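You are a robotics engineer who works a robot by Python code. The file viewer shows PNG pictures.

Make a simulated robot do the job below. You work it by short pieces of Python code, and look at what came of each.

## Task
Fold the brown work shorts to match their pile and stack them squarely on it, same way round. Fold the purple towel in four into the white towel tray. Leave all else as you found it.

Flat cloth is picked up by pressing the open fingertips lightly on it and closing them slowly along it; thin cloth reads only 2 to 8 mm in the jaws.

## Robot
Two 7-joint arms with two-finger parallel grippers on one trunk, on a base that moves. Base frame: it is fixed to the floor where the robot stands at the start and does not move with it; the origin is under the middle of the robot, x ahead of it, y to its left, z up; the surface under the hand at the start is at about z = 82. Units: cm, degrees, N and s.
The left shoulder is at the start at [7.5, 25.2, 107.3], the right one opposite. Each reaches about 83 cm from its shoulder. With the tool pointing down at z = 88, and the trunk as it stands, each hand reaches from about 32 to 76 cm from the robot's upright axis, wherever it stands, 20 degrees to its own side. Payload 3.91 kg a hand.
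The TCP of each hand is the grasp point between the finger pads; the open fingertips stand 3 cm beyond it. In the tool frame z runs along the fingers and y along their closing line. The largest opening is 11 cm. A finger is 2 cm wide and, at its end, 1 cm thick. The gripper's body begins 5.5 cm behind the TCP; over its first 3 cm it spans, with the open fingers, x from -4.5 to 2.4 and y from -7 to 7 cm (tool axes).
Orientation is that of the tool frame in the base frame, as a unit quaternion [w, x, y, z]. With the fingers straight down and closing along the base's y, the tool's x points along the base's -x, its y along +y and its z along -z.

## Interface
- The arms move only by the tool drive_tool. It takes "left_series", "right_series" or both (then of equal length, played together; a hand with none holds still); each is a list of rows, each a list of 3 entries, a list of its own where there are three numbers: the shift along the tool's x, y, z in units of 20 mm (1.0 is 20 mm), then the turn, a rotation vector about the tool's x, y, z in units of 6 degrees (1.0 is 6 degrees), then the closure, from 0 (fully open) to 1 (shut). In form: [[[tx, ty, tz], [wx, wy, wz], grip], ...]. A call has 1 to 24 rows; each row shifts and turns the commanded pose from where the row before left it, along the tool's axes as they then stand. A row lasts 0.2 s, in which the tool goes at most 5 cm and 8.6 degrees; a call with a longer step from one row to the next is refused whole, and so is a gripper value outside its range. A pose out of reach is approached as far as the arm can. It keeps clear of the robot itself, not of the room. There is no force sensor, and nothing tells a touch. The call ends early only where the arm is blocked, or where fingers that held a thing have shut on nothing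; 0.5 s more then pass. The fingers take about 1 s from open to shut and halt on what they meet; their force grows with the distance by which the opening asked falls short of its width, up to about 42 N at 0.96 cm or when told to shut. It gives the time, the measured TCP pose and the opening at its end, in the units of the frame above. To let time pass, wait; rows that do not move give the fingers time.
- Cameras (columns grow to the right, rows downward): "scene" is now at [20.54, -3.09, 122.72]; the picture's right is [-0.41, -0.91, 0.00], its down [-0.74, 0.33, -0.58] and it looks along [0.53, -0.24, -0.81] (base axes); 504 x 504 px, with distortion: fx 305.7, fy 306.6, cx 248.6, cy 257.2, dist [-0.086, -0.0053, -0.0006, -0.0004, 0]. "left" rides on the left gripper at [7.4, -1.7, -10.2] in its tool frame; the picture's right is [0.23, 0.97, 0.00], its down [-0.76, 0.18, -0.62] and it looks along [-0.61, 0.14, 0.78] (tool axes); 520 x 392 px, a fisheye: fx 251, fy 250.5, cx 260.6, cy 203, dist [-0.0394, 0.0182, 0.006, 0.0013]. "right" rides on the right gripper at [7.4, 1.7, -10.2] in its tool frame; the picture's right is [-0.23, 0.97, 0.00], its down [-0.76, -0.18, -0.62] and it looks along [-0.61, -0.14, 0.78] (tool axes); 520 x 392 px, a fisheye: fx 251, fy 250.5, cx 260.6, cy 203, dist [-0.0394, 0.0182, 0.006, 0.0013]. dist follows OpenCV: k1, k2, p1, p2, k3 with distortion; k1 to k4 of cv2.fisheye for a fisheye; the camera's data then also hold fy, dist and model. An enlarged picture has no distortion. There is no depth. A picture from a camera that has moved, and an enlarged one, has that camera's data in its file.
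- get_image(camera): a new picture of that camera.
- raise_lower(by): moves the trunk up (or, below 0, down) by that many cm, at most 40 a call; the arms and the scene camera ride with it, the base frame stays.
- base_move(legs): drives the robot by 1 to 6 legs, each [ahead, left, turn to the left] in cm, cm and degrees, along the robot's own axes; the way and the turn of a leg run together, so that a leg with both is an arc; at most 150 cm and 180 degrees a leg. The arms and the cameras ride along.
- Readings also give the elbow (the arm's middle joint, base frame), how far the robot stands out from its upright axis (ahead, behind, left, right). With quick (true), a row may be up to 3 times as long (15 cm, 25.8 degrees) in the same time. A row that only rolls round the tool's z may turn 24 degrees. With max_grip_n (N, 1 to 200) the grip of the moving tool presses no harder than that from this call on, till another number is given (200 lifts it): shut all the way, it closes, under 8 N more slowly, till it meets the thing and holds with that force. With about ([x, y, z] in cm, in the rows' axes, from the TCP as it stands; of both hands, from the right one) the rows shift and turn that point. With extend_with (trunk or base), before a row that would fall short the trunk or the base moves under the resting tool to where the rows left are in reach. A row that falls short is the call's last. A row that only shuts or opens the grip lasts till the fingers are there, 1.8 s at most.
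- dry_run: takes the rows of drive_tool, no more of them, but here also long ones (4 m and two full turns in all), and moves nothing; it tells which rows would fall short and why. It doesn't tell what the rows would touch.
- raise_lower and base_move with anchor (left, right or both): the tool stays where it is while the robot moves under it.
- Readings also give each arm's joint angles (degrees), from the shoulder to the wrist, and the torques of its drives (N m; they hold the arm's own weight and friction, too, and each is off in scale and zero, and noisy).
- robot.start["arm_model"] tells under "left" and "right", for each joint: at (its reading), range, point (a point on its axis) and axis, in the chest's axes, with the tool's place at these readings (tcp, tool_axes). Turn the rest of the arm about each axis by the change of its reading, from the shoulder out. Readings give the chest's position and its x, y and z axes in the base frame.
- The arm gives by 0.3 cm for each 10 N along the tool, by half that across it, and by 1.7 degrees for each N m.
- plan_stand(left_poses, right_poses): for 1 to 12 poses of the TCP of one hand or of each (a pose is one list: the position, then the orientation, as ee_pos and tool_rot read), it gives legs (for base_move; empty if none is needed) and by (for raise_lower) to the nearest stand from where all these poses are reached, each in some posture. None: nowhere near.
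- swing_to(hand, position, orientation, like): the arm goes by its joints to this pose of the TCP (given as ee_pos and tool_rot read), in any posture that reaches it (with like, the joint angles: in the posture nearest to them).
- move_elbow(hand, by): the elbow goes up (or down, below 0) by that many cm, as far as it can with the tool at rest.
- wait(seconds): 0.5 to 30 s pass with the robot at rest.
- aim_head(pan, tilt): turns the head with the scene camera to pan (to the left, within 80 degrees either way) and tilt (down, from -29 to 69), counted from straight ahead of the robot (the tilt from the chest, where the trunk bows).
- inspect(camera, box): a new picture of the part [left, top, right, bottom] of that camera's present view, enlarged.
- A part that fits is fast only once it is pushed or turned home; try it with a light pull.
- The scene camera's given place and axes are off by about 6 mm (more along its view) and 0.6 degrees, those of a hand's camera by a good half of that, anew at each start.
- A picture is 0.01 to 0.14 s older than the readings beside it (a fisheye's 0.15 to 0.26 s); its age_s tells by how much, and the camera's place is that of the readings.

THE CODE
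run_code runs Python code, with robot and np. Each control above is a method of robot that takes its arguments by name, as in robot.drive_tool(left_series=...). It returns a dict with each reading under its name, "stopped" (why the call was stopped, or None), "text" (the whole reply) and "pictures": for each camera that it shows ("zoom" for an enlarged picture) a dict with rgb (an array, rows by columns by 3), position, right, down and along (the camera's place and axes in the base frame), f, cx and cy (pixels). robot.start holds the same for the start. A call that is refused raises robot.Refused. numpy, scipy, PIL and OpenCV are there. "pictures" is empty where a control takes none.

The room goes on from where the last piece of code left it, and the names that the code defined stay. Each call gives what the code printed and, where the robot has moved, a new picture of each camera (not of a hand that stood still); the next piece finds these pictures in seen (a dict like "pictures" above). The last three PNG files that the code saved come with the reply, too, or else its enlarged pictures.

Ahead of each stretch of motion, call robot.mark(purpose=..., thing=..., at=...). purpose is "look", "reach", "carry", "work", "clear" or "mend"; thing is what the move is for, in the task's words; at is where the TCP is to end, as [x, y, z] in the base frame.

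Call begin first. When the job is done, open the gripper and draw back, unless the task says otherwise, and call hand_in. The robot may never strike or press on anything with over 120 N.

Request:
begin()

```text
The code runs in /workdir/runs/start0.
clock: 0.0
left_ee_pos: [49.37, 9.27, 102.54]
left_tool_rot: [0.001, -0.004, 1.0, -0.003]
left_grip_width: 11.0
left_joint angles: [137.8, 26.4, -86.6, 97.0, 105.8, -98.2, 72.7]
left_joint torques: [13.59, -1.26, 7.19, -0.78, 0.04, -0.23, 0.24]
left_elbow: [37.41, 37.31, 116.21]
right_ee_pos: [45.0, -37.56, 99.68]
right_tool_rot: [0.002, 0.002, 1.0, -0.002]
right_grip_width: 11.0
right_joint angles: [6.2, 123.4, 27.7, 111.6, 117.2, -77.8, 34.1]
right_joint torques: [11.46, 10.04, 7.28, -3.21, 0.0, 0.06, 0.17]
right_elbow: [18.29, -52.2, 123.81]
trunk travel left (down, up): [-33.6, 17.8]
robot x, y, heading: [0.25, -0.1, -0.0]
stands out: [54.0, 31.0, 44.0, 61.0]
chest position: [5.81, -0.02, 108.37]
chest axes: [[0.8519, 0.0, -0.5238], [0.0, 1.0, 0.0], [0.5238, 0.0, 0.8519]]
head pan, tilt: [-23.9, 54.2]
at 0 s; pictures: scene, right, left
```

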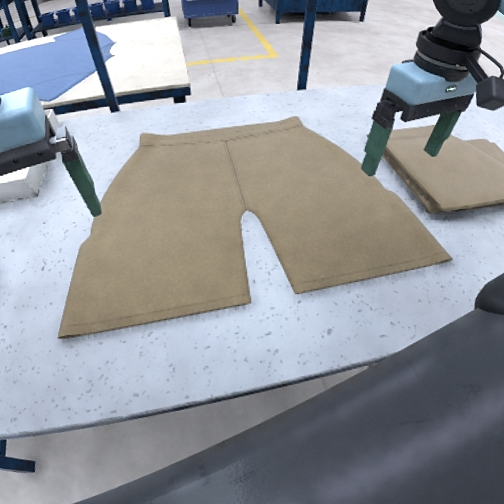

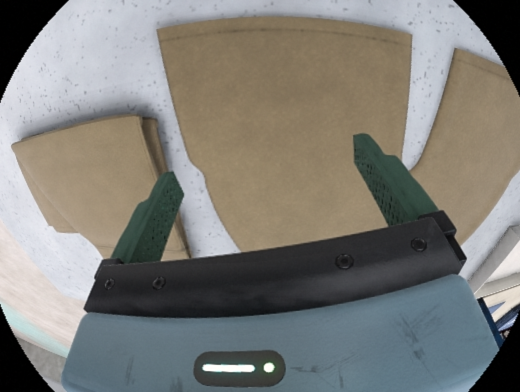

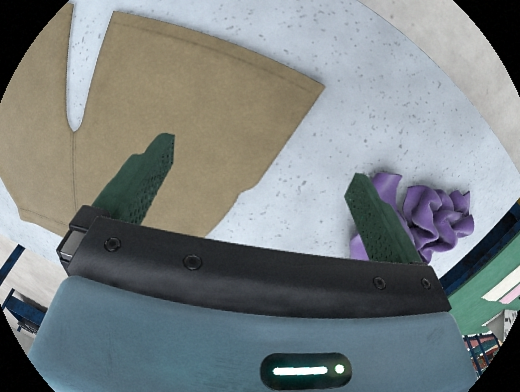

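```python
import numpy as np, cv2
from PIL import Image
print(robot.start.keys())
print({k:(v if k!='rgb' else v.shape) for k,v in robot.start['pictures']['scene'].items()})
print({k:(v if k!='rgb' else v.shape) for k,v in robot.start['pictures']['left'].items()})
print(robot.start['arm_model'])
S0=robot.start['pictures']
robot.mark(purpose="look", thing="purple towel and white towel tray", at=[49.4,9.3,102.5])
r=robot.aim_head(pan=28,tilt=50)
print(r['text'])
S1=r['pictures']
print(S1.keys())
```

```text
dict_keys(['stopped', 'text', 'clock', 'left_ee_pos', 'left_tool_rot', 'left_grip_width', 'left_joint angles', 'left_joint torques', 'left_elbow', 'right_ee_pos', 'right_tool_rot', 'right_grip_width', 'right_joint angles', 'right_joint torques', 'right_elbow', 'trunk travel left (down, up)', 'robot x, y, heading', 'stands out', 'chest position', 'chest axes', 'head pan, tilt', 'pictures', 'arm_model'])
{'position': array([ 20.54,  -3.09, 122.72]), 'right': array([-0.4052, -0.9142,  0.    ]), 'down': array([-0.7418,  0.3288, -0.5845]), 'along': array([ 0.5344, -0.2368, -0.8114]), 'f': 305.7, 'cx': 248.6, 'cy': 257.2, 'fy': 306.6, 'dist': array([-0.086 , -0.0053, -0.0006, -0.0004,  0.    ]), 'model': 'radial', 'age_s': 0.017, 'rgb': (504, 504, 3)}
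{'position': array([ 42. ,   7.6, 112.7]), 'right': array([-0.2348,  0.972 , -0.0064]), 'down': array([0.759 , 0.1875, 0.6235]), 'along': array([ 0.6072,  0.1416, -0.7818]), 'f': 251.0, 'cx': 260.6, 'cy': 203.0, 'fy': 250.5, 'dist': array([-0.0394,  0.0182,  0.006 ,  0.0013]), 'model': 'fisheye', 'age_s': 0.169, 'rgb': (392, 520, 3)}
{'left': {'at': [137.82, 26.42, -86.65, 97.04, 105.85, -98.16, 72.72], 'range': [[-66.0, 170.0], [-23.0, 147.0], [-147.0, 147.0], [2.0, 144.0], [-164.0, 164.0], [-115.0, 115.0], [-172.0, 172.0]], 'point': [[2.0, 18.2, 0.0], [2.0, 25.2, 0.0], [8.0, 29.64, 6.63], [22.78, 37.33, 23.19], [26.42, 29.07, 28.1], [30.17, 9.39, 34.04], [33.06, 9.36, 29.36]], 'axis': [[0.0, -1.0, 0.0], [-0.7411, 0.0, 0.6714], [-0.6013, -0.445, -0.6637], [0.7573, -0.0523, -0.651], [-0.1794, 0.9418, -0.2844], [-0.8109, -0.3052, -0.4992], [-0.5259, 0.0059, 0.8506]], 'slides': [False, False, False, False, False, False, False], 'tcp': [40.16, 9.28, 17.88], 'tool_axes': [[-0.8506, -0.0086, -0.5258], [-0.0042, 0.9999, -0.0095], [0.5259, -0.0059, -0.8506]]}, 'right': {'at': [6.25, 123.41, 27.65, 111.61, 117.25, -77.82, 34.1], 'range': [[-66.0, 170.0], [-23.0, 147.0], [-147.0, 147.0], [2.0, 144.0], [-164.0, 164.0], [-115.0, 115.0], [-172.0, 172.0]], 'point': [[2.0, -18.2, 0.0], [2.0, -25.2, 0.0], [1.4, -33.53, 5.46], [2.52, -52.21, 19.66], [11.16, -48.9, 24.14], [27.9, -37.52, 29.28], [30.8, -37.54, 24.6]], 'axis': [[0.0, -1.0, 0.0], [-0.9941, 0.0, -0.1088], [-0.0599, -0.8348, 0.5473], [-0.5418, 0.4877, 0.6845], [0.8015, 0.5451, 0.2461], [0.4731, -0.8296, 0.2966], [0.5267, -0.0036, -0.85]], 'slides': [False, False, False, False, False, False, False], 'tcp': [37.91, -37.58, 13.13], 'tool_axes': [[-0.85, 0.0027, -0.5267], [0.0042, 1.0, -0.0016], [0.5267, -0.0036, -0.85]]}}
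clock: 1.6
left_ee_pos: [49.37, 9.27, 102.54]
left_tool_rot: [0.001, -0.004, 1.0, -0.003]
left_grip_width: 11.0
left_joint angles: [137.8, 26.4, -86.6, 97.0, 105.8, -98.2, 72.7]
left_joint torques: [13.31, -1.17, 7.45, -0.88, 0.06, -0.24, 0.28]
left_elbow: [37.41, 37.31, 116.21]
right_ee_pos: [45.0, -37.56, 99.68]
right_tool_rot: [0.002, 0.002, 1.0, -0.002]
right_grip_width: 11.0
right_joint angles: [6.2, 123.4, 27.7, 111.6, 117.2, -77.8, 34.1]
right_joint torques: [11.55, 10.2, 7.27, -3.17, 0.01, 0.04, 0.17]
right_elbow: [18.29, -52.2, 123.81]
trunk travel left (down, up): [-33.6, 17.8]
robot x, y, heading: [0.25, -0.1, -0.0]
stands out: [54.0, 31.0, 44.0, 61.0]
chest position: [5.81, -0.02, 108.37]
chest axes: [[0.8519, 0.0, -0.5238], [0.0, 1.0, 0.0], [0.5238, 0.0, 0.8519]]
head pan, tilt: [28.0, 50.0]
dict_keys([])
at 2 s; pictures: scene
```

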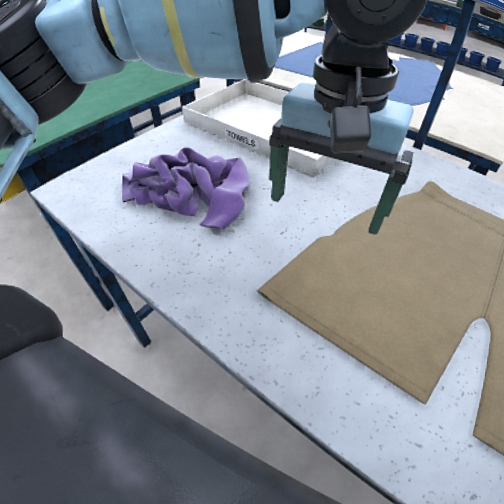

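```python
S1=dict(seen)
def save(p,name,scale=1):
    im=Image.fromarray(p['rgb'] if isinstance(p,dict) else p)
    if scale!=1: im=im.resize((int(im.width*scale),int(im.height*scale)),Image.LANCZOS)
    im.save(name)
z1=robot.inspect(camera='scene',box=[105,110,275,260]); Z_tow=z1['pictures']['zoom']
print({k:(v if k!='rgb' else v.shape) for k,v in Z_tow.items()})
z2=robot.inspect(camera='scene',box=[170,50,350,200]); Z_tray=z2['pictures']['zoom']
robot.mark(purpose="look", thing="pile of shorts", at=[45,-37.6,99.7])
r=robot.aim_head(pan=-55,tilt=48)
save(Z_tow,'a.png');save(Z_tray,'b.png')
```

```text
{'position': array([ 20.7 ,   3.79, 123.3 ]), 'right': array([ 0.4696, -0.8829,  0.    ]), 'down': array([-0.6762, -0.3596, -0.643 ]), 'along': array([ 0.5677,  0.3019, -0.7658]), 'f': 870.4, 'cx': 426.9, 'cy': 465.9, 'age_s': 0.045, 'rgb': (504, 504, 3)}
at 4 s; pictures: scene, a.png, b.png
```

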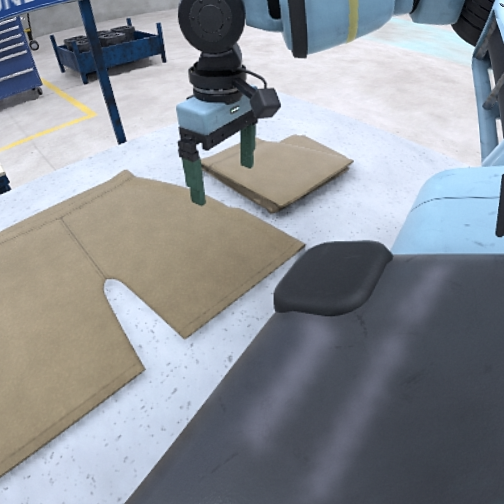

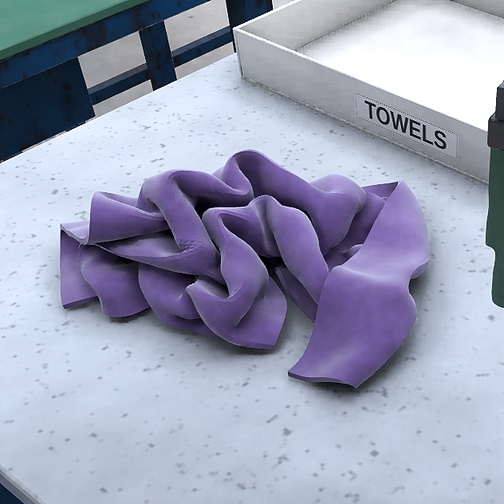

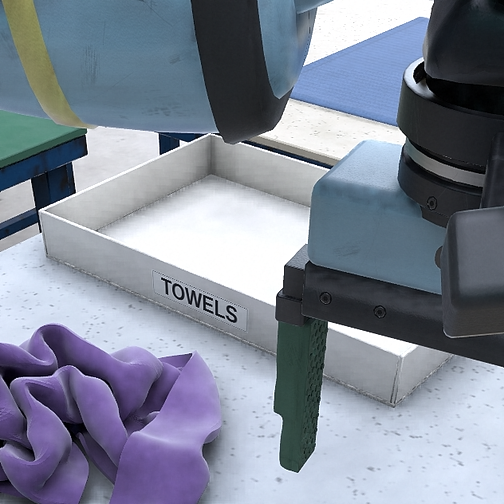

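```python
S2=dict(seen)
def proj(p,P):
    P=np.atleast_2d(np.array(P,float)); d=P-np.array(p['position'])
    x=d@np.array(p['right']); y=d@np.array(p['down']); z=d@np.array(p['along'])
    fx=p['f']; fy=p.get('fy',fx); m=p.get('model',None)
    if m=='fisheye':
        r=np.hypot(x,y)+1e-9; th=np.arctan2(r,z); k=p['dist']
        td=th*(1+k[0]*th**2+k[1]*th**4+k[2]*th**6+k[3]*th**8)
        u=x/r*td; v=y/r*td
        bad=th>1.45
    else:
        bad=z<1e-3
        u=x/z; v=y/z
        if m is not None:
            k1,k2,p1,p2,k3=p['dist']; r2=u*u+v*v; bad|=r2>2.2
            s=1+k1*r2+k2*r2**2+k3*r2**3
            u,v=u*s+2*p1*u*v+p2*(r2+2*u*u), v*s+p1*(r2+2*v*v)+2*p2*u*v
    out=np.stack([fx*u+p['cx'],fy*v+p['cy']],1); out[bad]=-1e4
    return out
def ray(p,uv):
    uv=np.array(uv,float).reshape(-1,1,2); fx=p['f']; fy=p.get('fy',fx); m=p.get('model',None)
    K=np.array([[fx,0,p['cx']],[0,fy,p['cy']],[0,0,1]])
    if m=='fisheye': n=cv2.fisheye.undistortPoints(uv,K,np.array(p['dist'],float)).reshape(-1,2)
    elif m is not None: n=cv2.undistortPointsIter(uv,K,np.array(p['dist'],float),None,None,(3,100,1e-9)).reshape(-1,2)
    else: n=((uv.reshape(-1,2)-[p['cx'],p['cy']])/[fx,fy])
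    d=n[:,:1]*np.array(p['right'])+n[:,1:]*np.array(p['down'])+np.array(p['along'])
    return d/np.linalg.norm(d,axis=1,keepdims=True)
def onz(p,uv,z=82):
    d=ray(p,uv); o=np.array(p['position']); return o+d*((z-o[2])/d[:,2:3])
def tri(obs):
    A=np.zeros((3,3));b=np.zeros(3);L=[]
    for p,uv in obs:
        d=ray(p,uv)[0];o=np.array(p['position']);M=np.eye(3)-np.outer(d,d);A+=M;b+=M@o;L.append((M,o))
    X=np.linalg.solve(A,b); return X.round(2),[round(float(np.linalg.norm(M@(X-o))),2) for M,o in L]
def top(p,xr=(20,100),yr=(-90,80),z=82,s=6,grid=10,name=None,pts=None):
    H=int((xr[1]-xr[0])*s);W=int((yr[1]-yr[0])*s)
    X=xr[1]-(np.arange(H)+.5)/s; Y=yr[1]-(np.arange(W)+.5)/s
    XX,YY=np.meshgrid(X,Y,indexing='ij')
    uv=proj(p,np.stack([XX.ravel(),YY.ravel(),np.full(XX.size,z)],1)).astype(np.float32)
    im=cv2.remap(p['rgb'],uv[:,0].reshape(H,W),uv[:,1].reshape(H,W),cv2.INTER_CUBIC).copy()
    if grid:
        ov=im.copy()
        for x in range(int(np.ceil(xr[0]/grid)*grid),int(xr[1])+1,grid):
            r=int((xr[1]-x)*s); cv2.line(ov,(0,r),(W,r),(255,0,0),1)
        for y in range(int(np.ceil(yr[0]/grid)*grid),int(yr[1])+1,grid):
            c=int((yr[1]-y)*s); cv2.line(ov,(c,0),(c,H),(255,0,0),1)
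        im=cv2.addWeighted(im,.7,ov,.3,0)
        for x in range(int(np.ceil(xr[0]/grid)*grid),int(xr[1])+1,grid):
            cv2.putText(im,str(x),(2,int((xr[1]-x)*s)-2),0,.4,(255,0,0),1)
        for y in range(int(np.ceil(yr[0]/grid)*grid),int(yr[1])+1,grid):
            cv2.putText(im,str(y),(int((yr[1]-y)*s)+2,12),0,.4,(255,0,0),1)
    if pts is not None:
        for q in pts: cv2.circle(im,(int((yr[1]-q[1])*s),int((xr[1]-q[0])*s)),3,(0,255,0),-1)
    if name: save(im,name)
    return im
Z_pile=robot.inspect(camera='scene',box=[195,95,365,250])['pictures']['zoom']
save(Z_pile,'a.png',2)
a=top(S0['scene'],yr=(-90,80),s=7);b=top(S1['scene'],s=7);c=top(S2['scene'],s=7)
save(np.vstack([a,b,c]),'b.png')
a=top(S0['right'],s=7);b=top(S0['left'],s=7)
save(np.vstack([a,b]),'c.png')
```

```text
at 4 s; pictures: a.png, b.png, c.png
```

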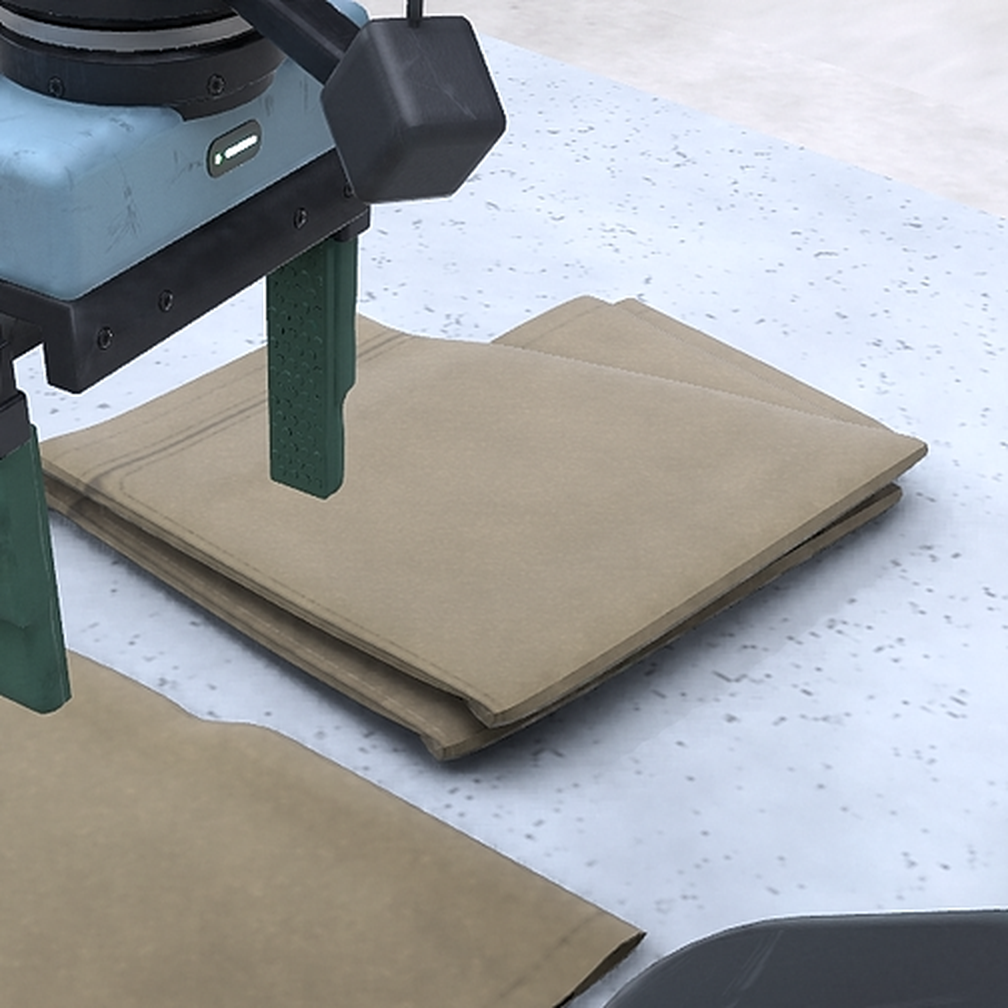

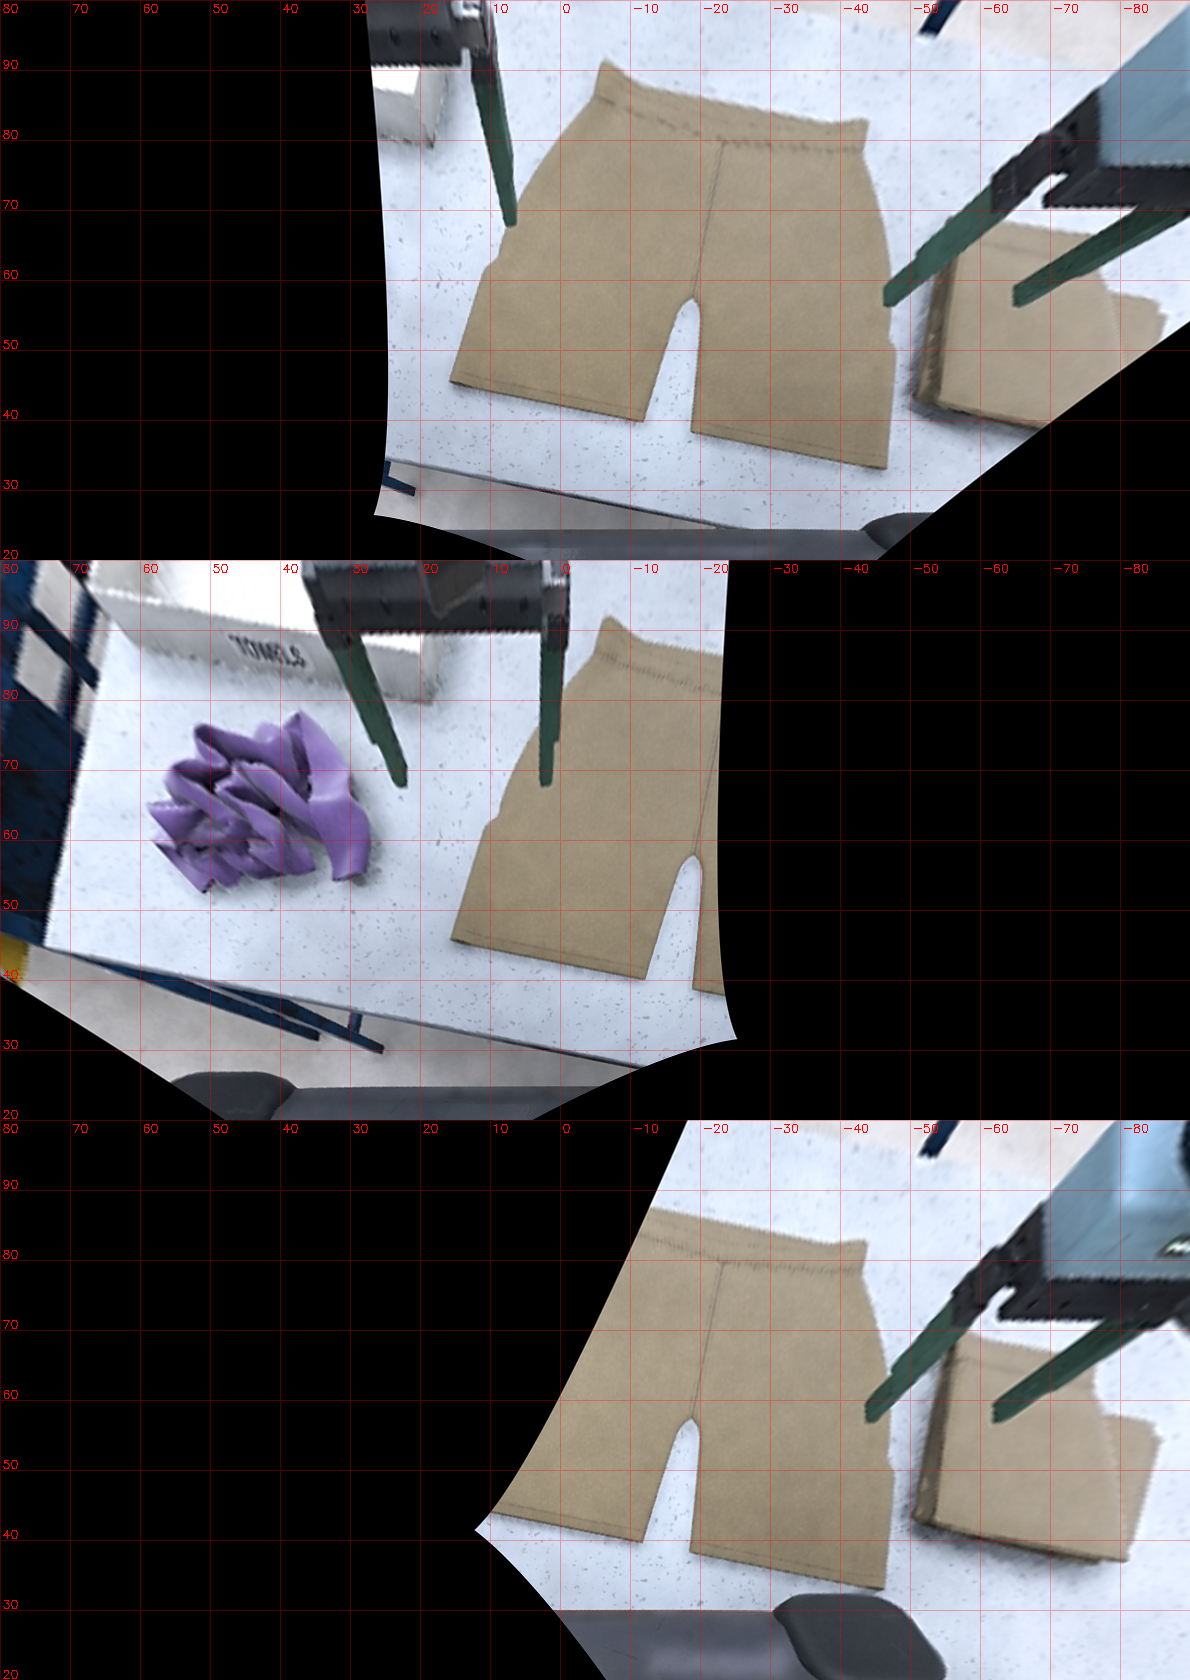

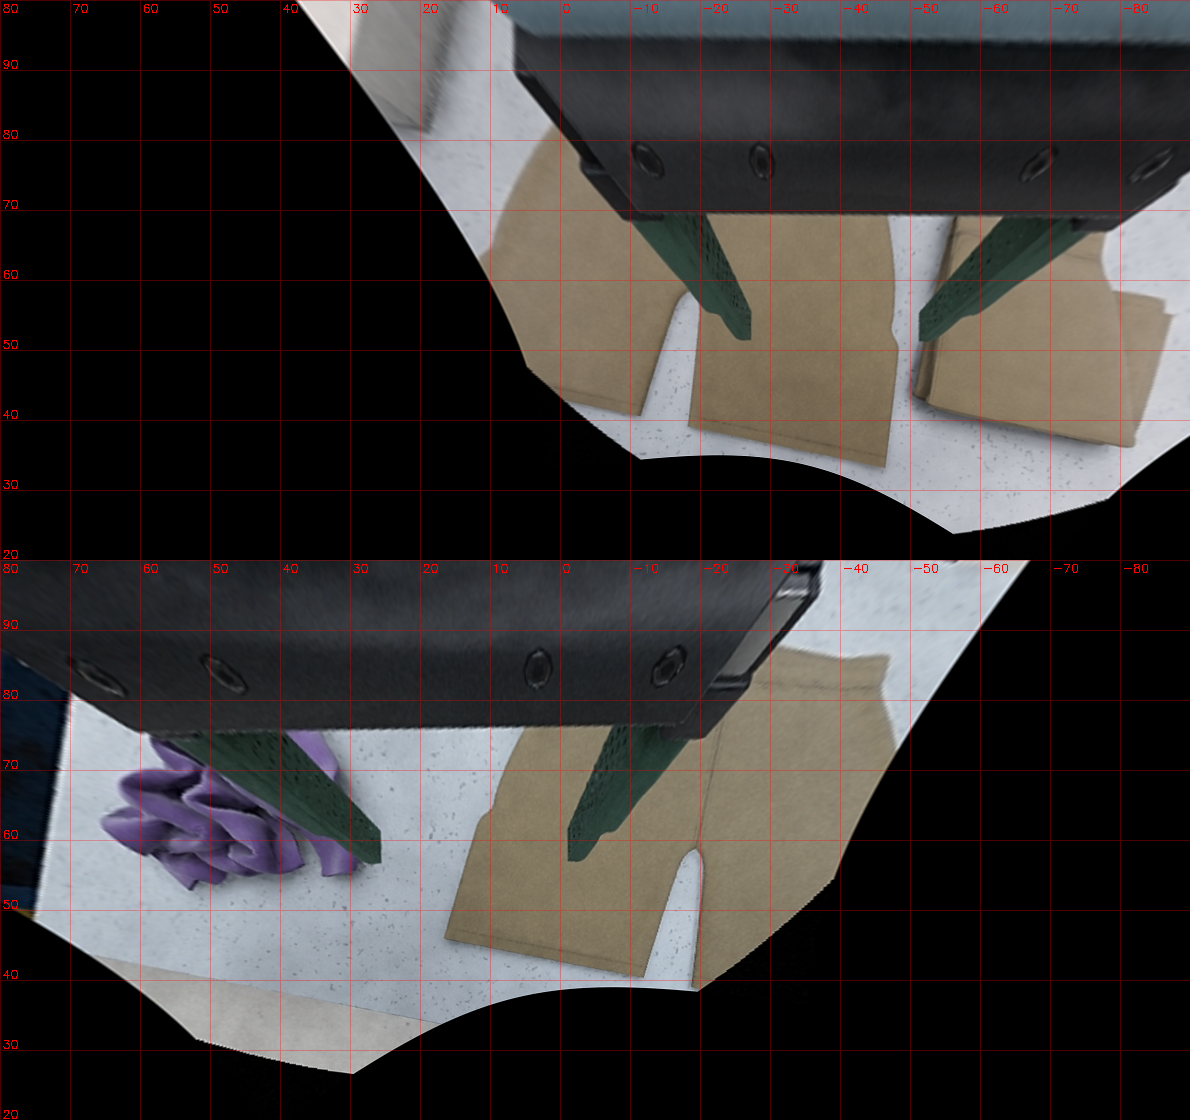

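```python
Zr=robot.inspect(camera='right',box=[5,95,200,290])['pictures']['zoom']
save(Zr,'a.png',2)
Za=robot.inspect(camera='scene',box=[195,135,290,220])['pictures']['zoom']
Zb=robot.inspect(camera='scene',box=[270,120,360,215])['pictures']['zoom']
save(Za,'b.png',2);save(Zb,'c.png',2)
```

```text
at 4 s; pictures: a.png, b.png, c.png
```

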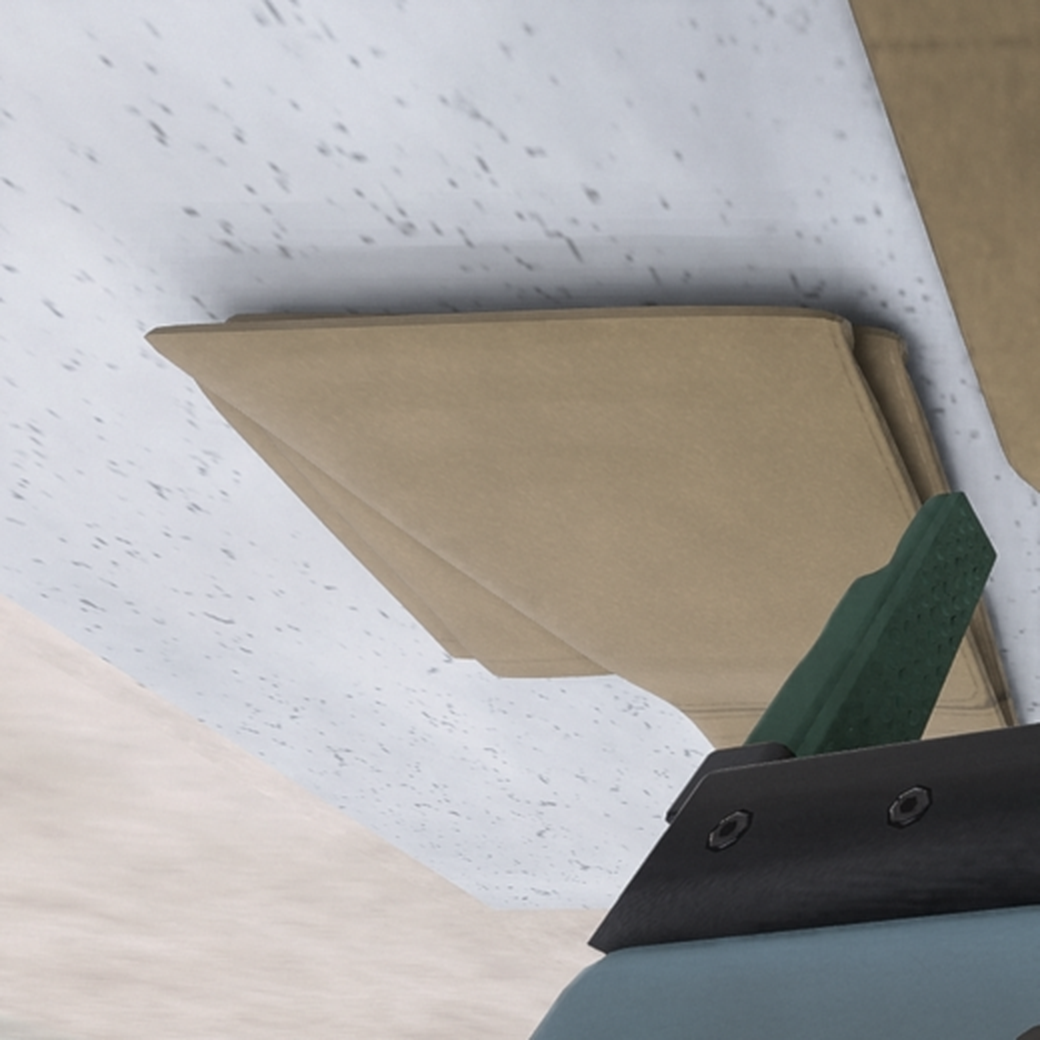

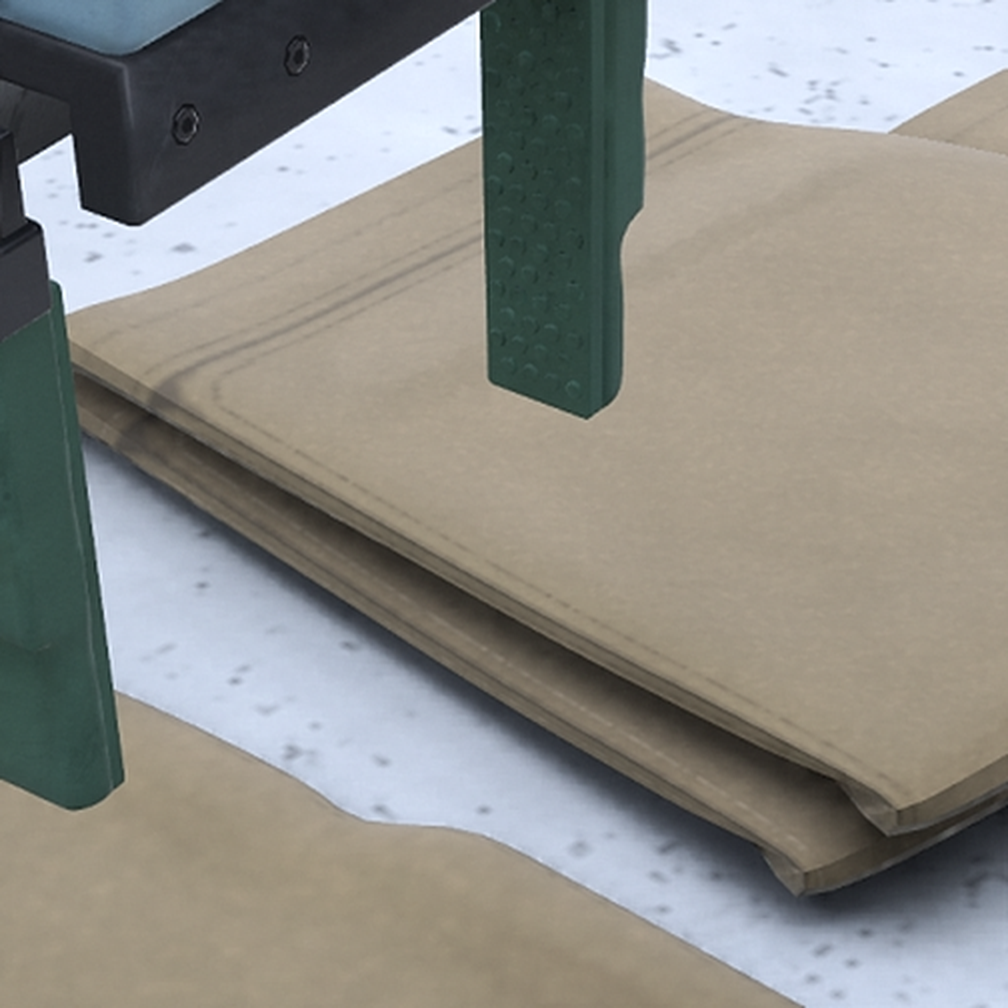

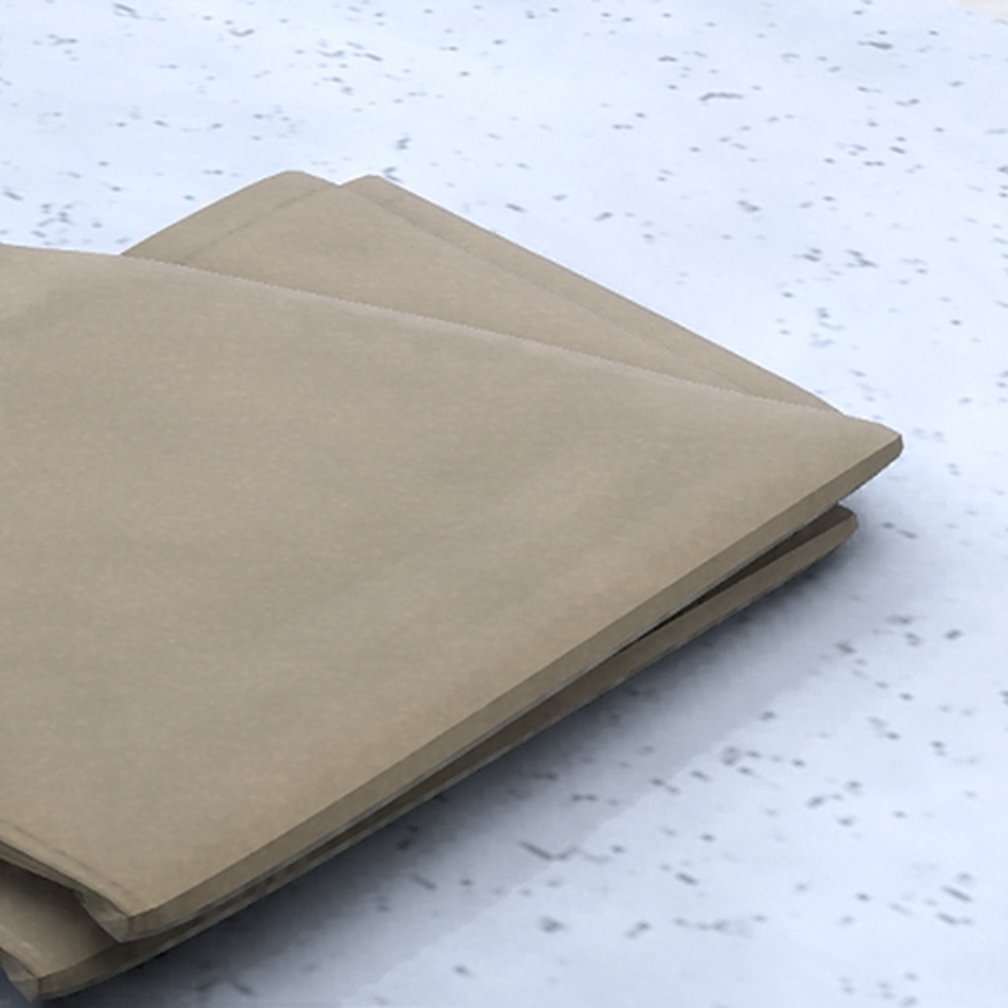

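```python
np.set_printoptions(precision=2,suppress=True,linewidth=150)
h=lambda a,b:(a/2-.25,b/2-.25)
print('pile')
for n,o in dict(nr=[(Zb,h(900,440)),(Zr,h(147,336))],nl=[(Za,h(895,815)),(Zr,h(848,325))],bnl=[(Za,h(800,880)),(Zr,h(903,342))],hem=[(Zb,h(295,172)),(Zr,h(497,677))],bhem=[(Zb,h(372,176)),(Zr,h(452,657))]).items(): print(n,tri(o))
def crop(p,c,r=12,k=10):
    im=p['rgb']; pad=cv2.copyMakeBorder(im,r,r,r,r,cv2.BORDER_CONSTANT); x,y=int(round(c[0])),int(round(c[1]))
    t=cv2.resize(pad[y:y+2*r+1,x:x+2*r+1],None,fx=k,fy=k,interpolation=cv2.INTER_CUBIC)
    cv2.circle(t,(int((r+.5+c[0]-x)*k),int((r+.5+c[1]-y)*k)),3,(255,0,0),-1); return t
O=dict(LO=[(S0['scene'],(58.5,336.5)),(S1['scene'],(258,291)),(S0['left'],(325,86))],
 LI=[(S0['scene'],(250.5,302)),(S1['scene'],(426,402)),(S2['scene'],(144,370)),(S0['left'],(113,11)),(S0['right'],(456,47.5))],
 RI=[(S0['scene'],(296,292.5)),(S2['scene'],(185,337)),(S0['right'],(412,35))],
 RO=[(S0['scene'],(452,259)),(S2['scene'],(305,244)),(S0['right'],(157,28))],
 CR=[(S0['scene'],(247,210)),(S1['scene'],(482,318)),(S2['scene'],(108,278)),(S0['left'],(74,131))])
rows=[]
for n,o in O.items():
    print(n,tri(o),[onz(p,uv,82)[0,:2] for p,uv in o])
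    t=[crop(p,uv) for p,uv in o]; t+= [np.zeros_like(t[0])]*(5-len(t)); rows.append(np.hstack(t))
save(np.vstack(rows),'a.png')
```

```text
pile
nr (array([ 36.32, -79.42,  83.13]), [0.32, 0.32])
nl (array([ 42.36, -51.92,  82.91]), [0.26, 0.26])
bnl (array([ 43.89, -50.95,  81.2 ]), [0.24, 0.24])
hem (array([ 58.48, -89.57,  79.83]), [0.44, 0.44])
bhem (array([ 55.32, -88.12,  81.2 ]), [0.46, 0.46])
LO (array([46.02, 16.03, 81.51]), [0.15, 0.5, 0.61]) [array([45.61, 15.66]), array([45.75, 15.39]), array([45.95, 16.53])]
LI (array([ 40.1 , -11.8 ,  82.18]), [0.4, 0.35, 0.56, 0.33, 0.54]) [array([ 39.75, -11.91]), array([ 40.35, -12.23]), array([ 39.6 , -11.61]), array([ 40.42, -11.93]), array([ 40.55, -11.18])]
RI (array([ 38.62, -18.68,  82.19]), [0.32, 0.31, 0.63]) [array([ 38.41, -18.89]), array([ 38.38, -18.78]), array([ 39.2 , -18.22])]
RO (array([ 32.99, -46.41,  81.95]), [0.18, 0.08, 0.14]) [array([ 32.91, -46.59]), array([ 32.93, -46.27]), array([ 33.12, -46.31])]
CR (array([ 58.86, -19.73,  80.63]), [0.26, 0.08, 0.33, 0.6]) [array([ 57.29, -19.05]), array([ 57.66, -18.89]), array([ 57.16, -19.12]), array([ 58.68, -19.16])]
at 4 s; pictures: a.png
```

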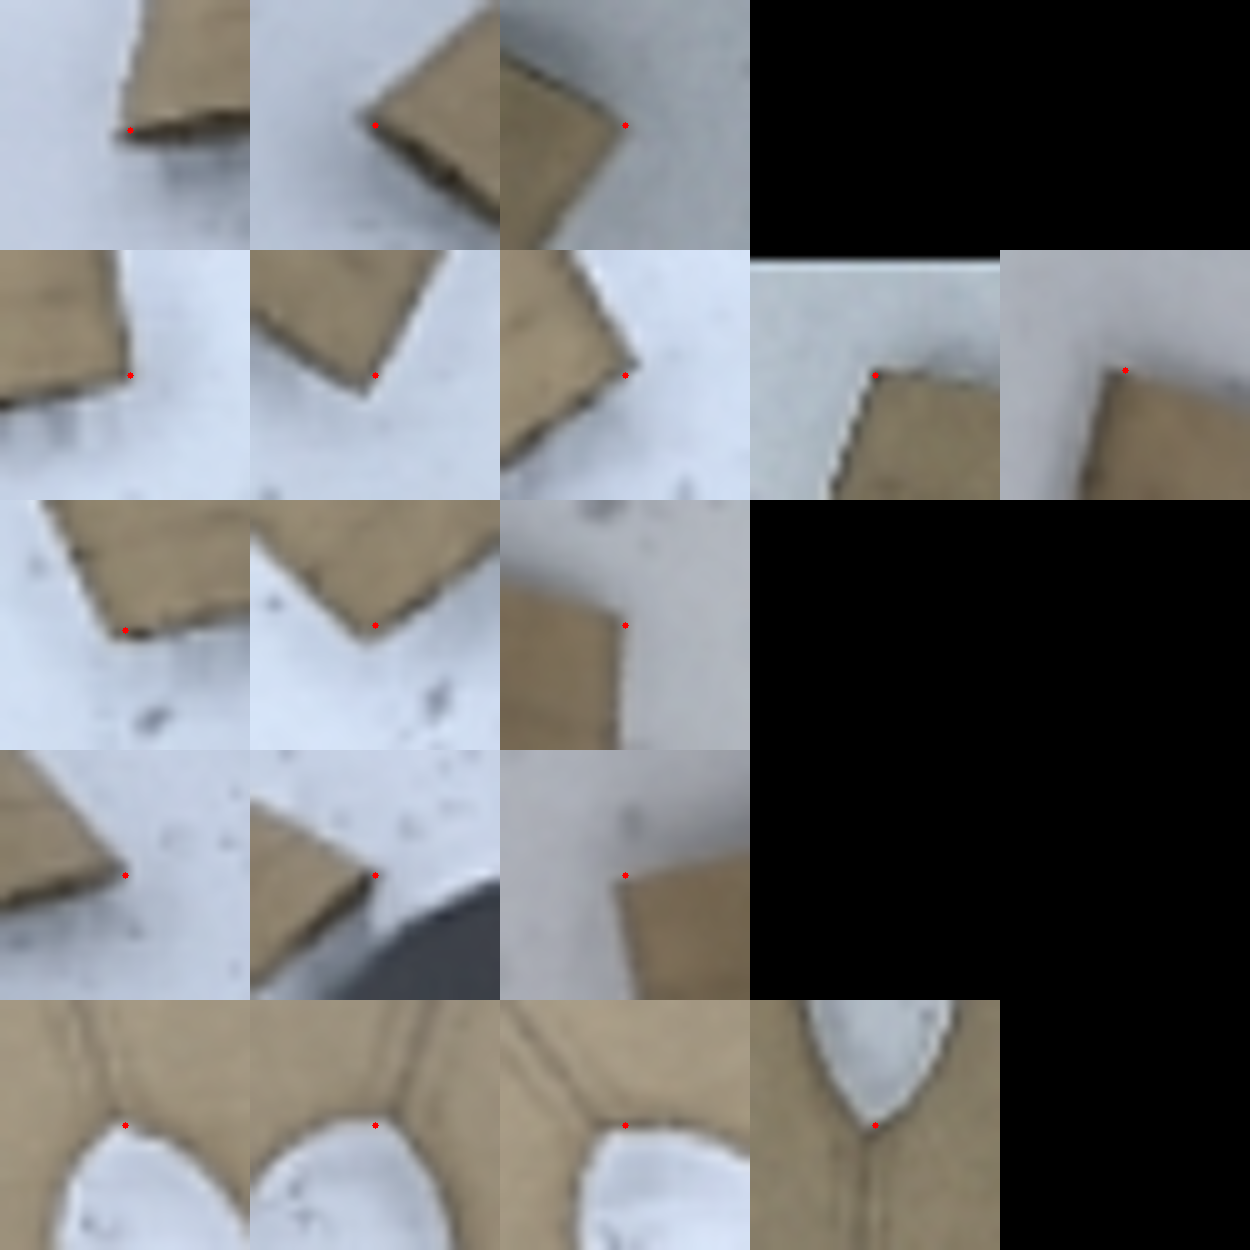

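```python
from scipy.spatial.transform import Rotation as Rot, Slerp
TH=np.radians(-11.6)
RT=Rot.from_euler('z',TH)
def W(u,v,z): return RT.apply([u,v,z])
def T(P): return RT.inv().apply(np.array(P,float))
R0=Rot.from_matrix(np.diag([-1,1,-1.]))
def ori(yaw=0,tu=0,tv=0): return RT*Rot.from_euler('x',tv,degrees=True)*Rot.from_euler('y',-tu,degrees=True)*Rot.from_euler('z',yaw,degrees=True)*R0
def q2R(q): return Rot.from_quat([q[1],q[2],q[3],q[0]])
def R2q(R): q=R.as_quat(); return [float(q[3]),float(q[0]),float(q[1]),float(q[2])]
ST=dict(r)
def pose(h,st=None):
    st=st or ST; return np.array(st[h+'_ee_pos'],float),q2R(st[h+'_tool_rot'])
def torows(p0,R0_,seq):
    rows=[];p,R=p0,R0_
    for p1,R1,g in seq:
        rows.append([[float(a) for a in R.inv().apply(np.array(p1)-p)/2],[float(a) for a in np.degrees((R.inv()*R1).as_rotvec())/6],float(np.clip(g,0,1))]); p,R=np.array(p1),R1
    return rows
def G(w): return 1-w/11.
def tt(p,name=None,ur=(25,110),vr=(-80,85),z=82,s=7,grid=10,pts=None):
    q=dict(p)
    for k in ('position','right','down','along'): q[k]=T(p[k])
    return top(q,xr=ur,yr=vr,z=z,s=s,grid=grid,name=name,pts=pts)
def emu(P,R,u0,v0,phi=0):
    # pose as if the robot stood at table (u0,v0), heading table+phi -> pose for the robot as it stands now
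    Rb=RT*Rot.from_euler('z',phi,degrees=True); bx,by,bh=ST['robot x, y, heading']; Rn=Rot.from_euler('z',bh,degrees=True)
    return Rn.apply(Rb.inv().apply(np.array(P)-W(u0,v0,0)))+[bx,by,0], Rn*Rb.inv()*R
def dry(L=None,Rr=None):
    kw={}
    if L: kw['left_series']=torows(*pose('left'),L)
    if Rr: kw['right_series']=torows(*pose('right'),Rr)
    return robot.dry_run(**kw)
for n,p in dict(LO=(45.7,15.8),RO=(32.95,-46.4),LI=(40,-11.9),RI=(38.5,-18.7),CR=(57.4,-19)).items(): print(n,T([*p,82]))
print(T(onz(S0['scene'],[(141,133),(298,117),(224,127)],82.3)))
for u0,v0 in [(10,10),(10,18),(14,12)]:
    L=[(*emu(W(44.5,21,z),ori(),u0,v0),.5) for z in (95,85)]
    Rr=[(*emu(W(85,9,z),ori(0,35),u0,v0),.5) for z in (95,85)]
    d=dry(L,Rr); print(u0,v0,d['text'])
print(d.keys())
```

```text
LO [41.59 24.67 82.  ]
RO [ 41.61 -38.83  82.  ]
LI [41.58 -3.61 82.  ]
RI [ 41.47 -10.58  82.  ]
CR [60.05 -7.07 82.  ]
[[ 90.25  12.23  82.3 ]
 [ 88.75 -26.42  82.3 ]
 [ 88.01  -7.52  82.3 ]]
10 10 right hand would fall short: row 1, 2 (row 1: joint 2 at its end (1 is at the shoulder); short by 20.6 cm and 15.0 degrees; another posture of the arm reaches the last pose; with extend_with the robot looks for a place from which the rows are in reach)
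10 18 right hand would fall short: row 1, 2 (row 1: joint 2 at its end (1 is at the shoulder); short by 13.8 cm and 12.0 degrees; another posture of the arm reaches the last pose; with extend_with the robot looks for a place from which the rows are in reach)
14 12 right hand would fall short: row 1, 2 (row 1: joint 2 at its end (1 is at the shoulder); short by 16.0 cm and 13.0 degrees; another posture of the arm reaches the last pose; with extend_with the robot looks for a place from which the rows are in reach)
dict_keys(['stopped', 'text', 'right hand would fall short', 'pictures'])
at 4 s; pictures: scene
```

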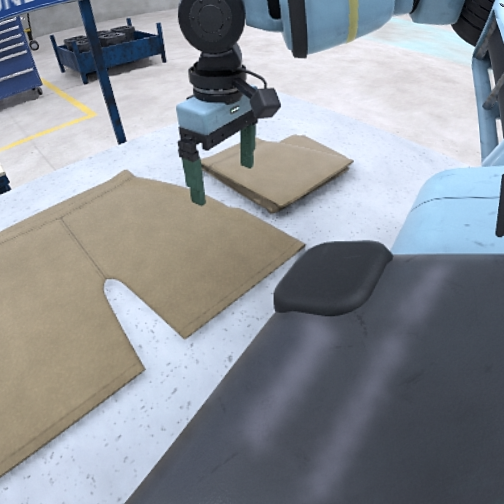

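```python
from scipy.optimize import least_squares
AM=robot.start['arm_model']
def fk(h,q,chest=None):
    m=AM[h]; R=np.eye(3); t=np.zeros(3); pts=[]
    for i in range(7):
        a=np.array(m['axis'][i]);a=a/np.linalg.norm(a);p=np.array(m['point'][i]); pts.append(R@p+t)
        Ri=Rot.from_rotvec(a*np.radians(q[i]-m['at'][i])).as_matrix()
        t=t+R@(p-Ri@p); R=R@Ri
    P=R@np.array(m['tcp'])+t; Rt=R@np.array(m['tool_axes']).T
    cp,C=chest or (np.array(ST['chest position']),np.array(ST['chest axes']).T)
    return C@P+cp, Rot.from_matrix(C@Rt), np.array(pts)@C.T+cp
def ik(h,P,R,q0,chest=None,w=0.004):
    rg=np.array(AM[h]['range']); q0=np.clip(q0,rg[:,0]+2.1,rg[:,1]-2.1)
    def f(q):
        p,Rr,_=fk(h,q,chest); return np.r_[p-P,np.degrees((Rr*R.inv()).as_rotvec())*.5,w*(q-q0)]
    s=least_squares(f,q0,bounds=(rg[:,0]+2,rg[:,1]-2),max_nfev=60)
    return s.x,np.linalg.norm(s.fun[:6])
for hh in('left','right'):
    p,R,pts=fk(hh,ST[hh+'_joint angles']); print(p,R2q(R),pts[3],pts[5])
qL=np.array(ST['left_joint angles']); qR=np.array(ST['right_joint angles'])
rng=np.random.default_rng(0)
def allik(h,P,R,n=14):
    rg=np.array(AM[h]['range']);out=[]
    for k in range(n):
        q,e=ik(h,P,R,rg[:,0]+(rg[:,1]-rg[:,0])*(.15+.7*rng.random(7)))
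        if e<.3: out.append((q,fk(h,q)[2][3]))
    return out
P,R=emu(W(85,9,85),ori(0,35),10,12);print(P)
for q,e in allik('right',P,R): print(q.round(0),e)
```

```text
[ 49.41   9.26 102.58] [0.0015200349755062348, -0.004233458033656672, 0.999985627177476, -0.002917664343369709] [ 37.37  37.3  116.19] [ 49.35   9.37 121.58]
[ 45.01 -37.6   99.69] [0.002086453417283534, 0.0011639407838891754, 0.999995423945848, -0.0018558128550810401] [ 18.27 -52.23 123.79] [ 44.92 -37.53 118.69]
[75.25 -3.1  85.  ]
[ 124.   -1. -112.   45.   78.  -53.   57.] [ 40.75 -21.82 107.31]
[  98.   -6.  -44.   45. -162.   74. -144.] [ 38.51 -19.44  96.26]
[ 91. -21.  -5.  45. -18. -74.  18.] [ 35.8  -13.07  94.34]
[ 91. -21.  -5.  45. -18. -74.  18.] [ 35.8  -13.07  94.33]
[ 113.    1.  -84.   45. -127.   64. -128.] [ 40.46 -22.57 102.39]
[ 118.    0.  -98.   46. -115.   59. -125.] [ 40.72 -22.53 104.82]
[ 93. -15. -20.  45.  -4. -75.  25.] [ 36.82 -15.65  94.44]
[ 97.  -8. -38.  45.  13. -75.  34.] [ 38.11 -18.62  95.64]
at 4 s; pictures: none, as the robot has not moved
```

```python
for u in (80,85,90,95,100,110,125):
    d=robot.plan_stand(right_poses=[[*W(u,-15,85),*R2q(ori(0,0))]],left_poses=[[*W(u,15,85),*R2q(ori(0,0))]])
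    print(u,d['text'])
d=robot.plan_stand(right_poses=[[*W(85,9,85),*R2q(ori(0,30))],[*W(85,-20,85),*R2q(ori(0,30))]],left_poses=[[*W(44.5,20,85),*R2q(ori(0,0))],[*W(44.5,-32,85),*R2q(ori(0,0))]])
print(d['text'])
```

```text
80 legs: [[22.5, 0.0, 0.0], [0.0, 0.0, -15.0]]
by: 0.0
85 legs: [[30.0, 0.0, 0.0], [0.0, 0.0, -15.0]]
by: 10.0
90 legs: [[30.0, 0.0, 0.0], [0.0, 0.0, -15.0]]
by: 10.0
95 legs: None
by: None
100 legs: None
by: None
110 legs: [[120.0, -60.0, 0.0], [0.0, 0.0, 90.0]]
by: 10.0
125 legs: [[120.0, -67.5, 0.0], [0.0, 0.0, 60.0]]
by: 0.0
legs: None
by: None
at 4 s; pictures: scene
```

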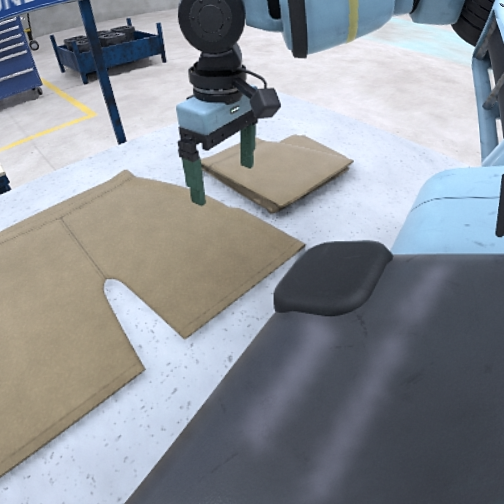

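```python
for u0,tu in [(12,0),(15,0),(15,-20),(18,-20)]:
    seq=[(24,95),(24,85),(20,92),(12,100),(0,104),(-8,95),(-14,86),(-20,86),(-26,86)]
    L=[(*emu(W(44.5,y,z),ori(0,tu),u0,0),.5) for y,z in seq]
    d=dry(L); print(u0,tu,d['text'])
q=np.array([124,-1,-112,45,78,-53,57.])
for u0 in (12,15,18):
  for y in (0,5,10,15):
    out=[]
    for tu in (15,25,35):
        P,R=emu(W(85,y,84.7),ori(0,tu),u0,0); qq,e=ik('right',P,R,q); out.append((round(e,1),int(qq[3]),int(qq[1])))
    print(u0,y,out)
```

```text
12 0 left hand would fall short: row 2, 5, 6, 8, 9 (row 2: joint 4 at its end (1 is at the shoulder); short by 6.3 cm and 0.0 degrees; no clear posture reaches the last pose from here; it does with the base 0.0 cm ahead and -10.0 to the left; it does with the tool turned by [-30.0, 0.0, 0.0] degrees about the base axes; with extend_with the robot looks for a place from which the rows are in reach)
15 0 left hand would fall short: row 1, 2, 3, 4, 5, 6, 8, 9 (row 1: joint 4 at its end (1 is at the shoulder); short by 2.8 cm and 0.0 degrees; no clear posture reaches the last pose from here; it does with the base 0.0 cm ahead and -10.0 to the left; with extend_with the robot looks for a place from which the rows are in reach)
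15 -20 left hand would fall short: row 8, 9 (row 8: the arm would meet the robot's body; short by 3.9 cm and 0.0 degrees; no clear posture reaches the last pose from here; it does with the base 0.0 cm ahead and -10.0 to the left; it does with the tool turned by [-28.0, 0.0, 10.0] degrees about the base axes; with extend_with the robot looks for a place from which the rows are in reach)
18 -20 left hand would fall short: row 4, 5, 6, 8, 9 (row 4: the arm would meet the robot's body; short by 4.5 cm and 0.0 degrees; no clear posture reaches the last pose from here; it does with the base 0.0 cm ahead and -10.0 to the left; it does with the tool turned by [-28.0, 0.0, 10.0] degrees about the base axes; with extend_with the robot looks for a place from which the rows are in reach)
12 0 [(np.float64(1.4), 10, -17), (np.float64(0.0), 32, -8), (np.float64(0.0), 49, -2)]
12 5 [(np.float64(3.2), 11, -20), (np.float64(0.9), 13, -20), (np.float64(0.0), 34, -13)]
12 10 [(np.float64(5.3), 17, -20), (np.float64(3.2), 20, -20), (np.float64(1.4), 23, -20)]
12 15 [(np.float64(7.8), 23, -20), (np.float64(5.9), 26, -20), (np.float64(4.3), 29, -20)]
15 0 [(np.float64(0.0), 32, -8), (np.float64(0.0), 50, -1), (np.float64(0.0), 61, 1)]
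15 5 [(np.float64(0.9), 13, -20), (np.float64(0.0), 36, -12), (np.float64(0.0), 50, -7)]
15 10 [(np.float64(3.2), 20, -20), (np.float64(1.2), 23, -20), (np.float64(0.0), 33, -19)]
15 15 [(np.float64(5.8), 26, -20), (np.float64(4.1), 29, -20), (np.float64(2.5), 32, -20)]
18 0 [(np.float64(0.0), 50, -1), (np.float64(0.0), 62, 2), (np.float64(0.0), 71, 4)]
18 5 [(np.float64(0.0), 36, -11), (np.float64(0.0), 52, -6), (np.float64(0.0), 62, -4)]
18 10 [(np.float64(1.2), 23, -20), (np.float64(0.0), 35, -17), (np.float64(0.0), 49, -13)]
18 15 [(np.float64(4.0), 29, -20), (np.float64(2.3), 33, -20), (np.float64(0.9), 37, -20)]
at 4 s; pictures: scene
```

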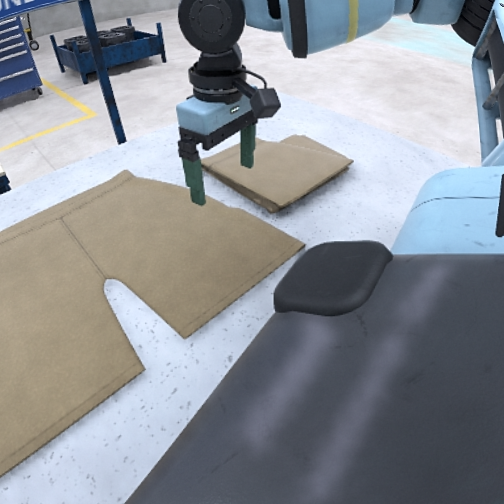

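```python
def upd(r):
    global ST
    ST=dict(r); 
    if r.get('stopped'): print('STOPPED',r['stopped'])
    return r
def stand():
    bx,by,bh=ST['robot x, y, heading']; t=T([bx,by,0]); return round(t[0],2),round(t[1],2),round(bh-np.degrees(TH),2)
def goto(u0,v0,phi=0,**kw):
    bx,by,bh=ST['robot x, y, heading']; turn=np.degrees(TH)+phi-bh
    if abs(turn)<.7: turn=0.
    d=W(u0,v0,0)-[bx,by,0]; a=np.radians(turn)/2
    d=Rot.from_euler('z',-(np.radians(bh)+a)).apply(d)/(np.sinc(a/np.pi))
    r=upd(robot.base_move(legs=[[float(d[0]),float(d[1]),float(turn)]],**kw)); print('stand',stand(),'t',r['clock']); return r
def rep():
    for h in('left','right'):
        p,R=pose(h); print(h,T(p),'z',T(R.apply([0,0,1])),'y',T(R.apply([0,1,0])),'w',ST[h+'_grip_width'],ST[h+'_joint angles'],'elb',T(ST[h+'_elbow']))
    print('t',ST['clock'],'stand',stand(),'chest',T(ST['chest position']))
robot.mark(purpose="reach", thing="brown work shorts", at=[float(a) for a in W(85,8.7,85)])
goto(15,2)
upd(robot.aim_head(pan=-8,tilt=55))
rep()
```

```text
stand (np.float64(14.39), np.float64(2.02), np.float64(0.7)) t 5.3
left [ 64.03  11.69 102.52] z [ 0.   -0.01 -1.  ] y [-0.02  1.   -0.01] w 11.0 [137.8, 26.4, -86.6, 97.0, 105.8, -98.2, 72.7] elb [ 51.79  39.63 116.17]
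right [ 59.92 -35.2   99.66] z [ 0. -0. -1.] y [-0.  1. -0.] w 11.0 [6.2, 123.4, 27.7, 111.6, 117.2, -77.8, 34.1] elb [ 33.35 -50.03 123.79]
t 6.8 stand (np.float64(14.42), np.float64(2.03), np.float64(0.7)) chest [ 20.49   2.12 108.35]
at 7 s; pictures: scene, right, left
```

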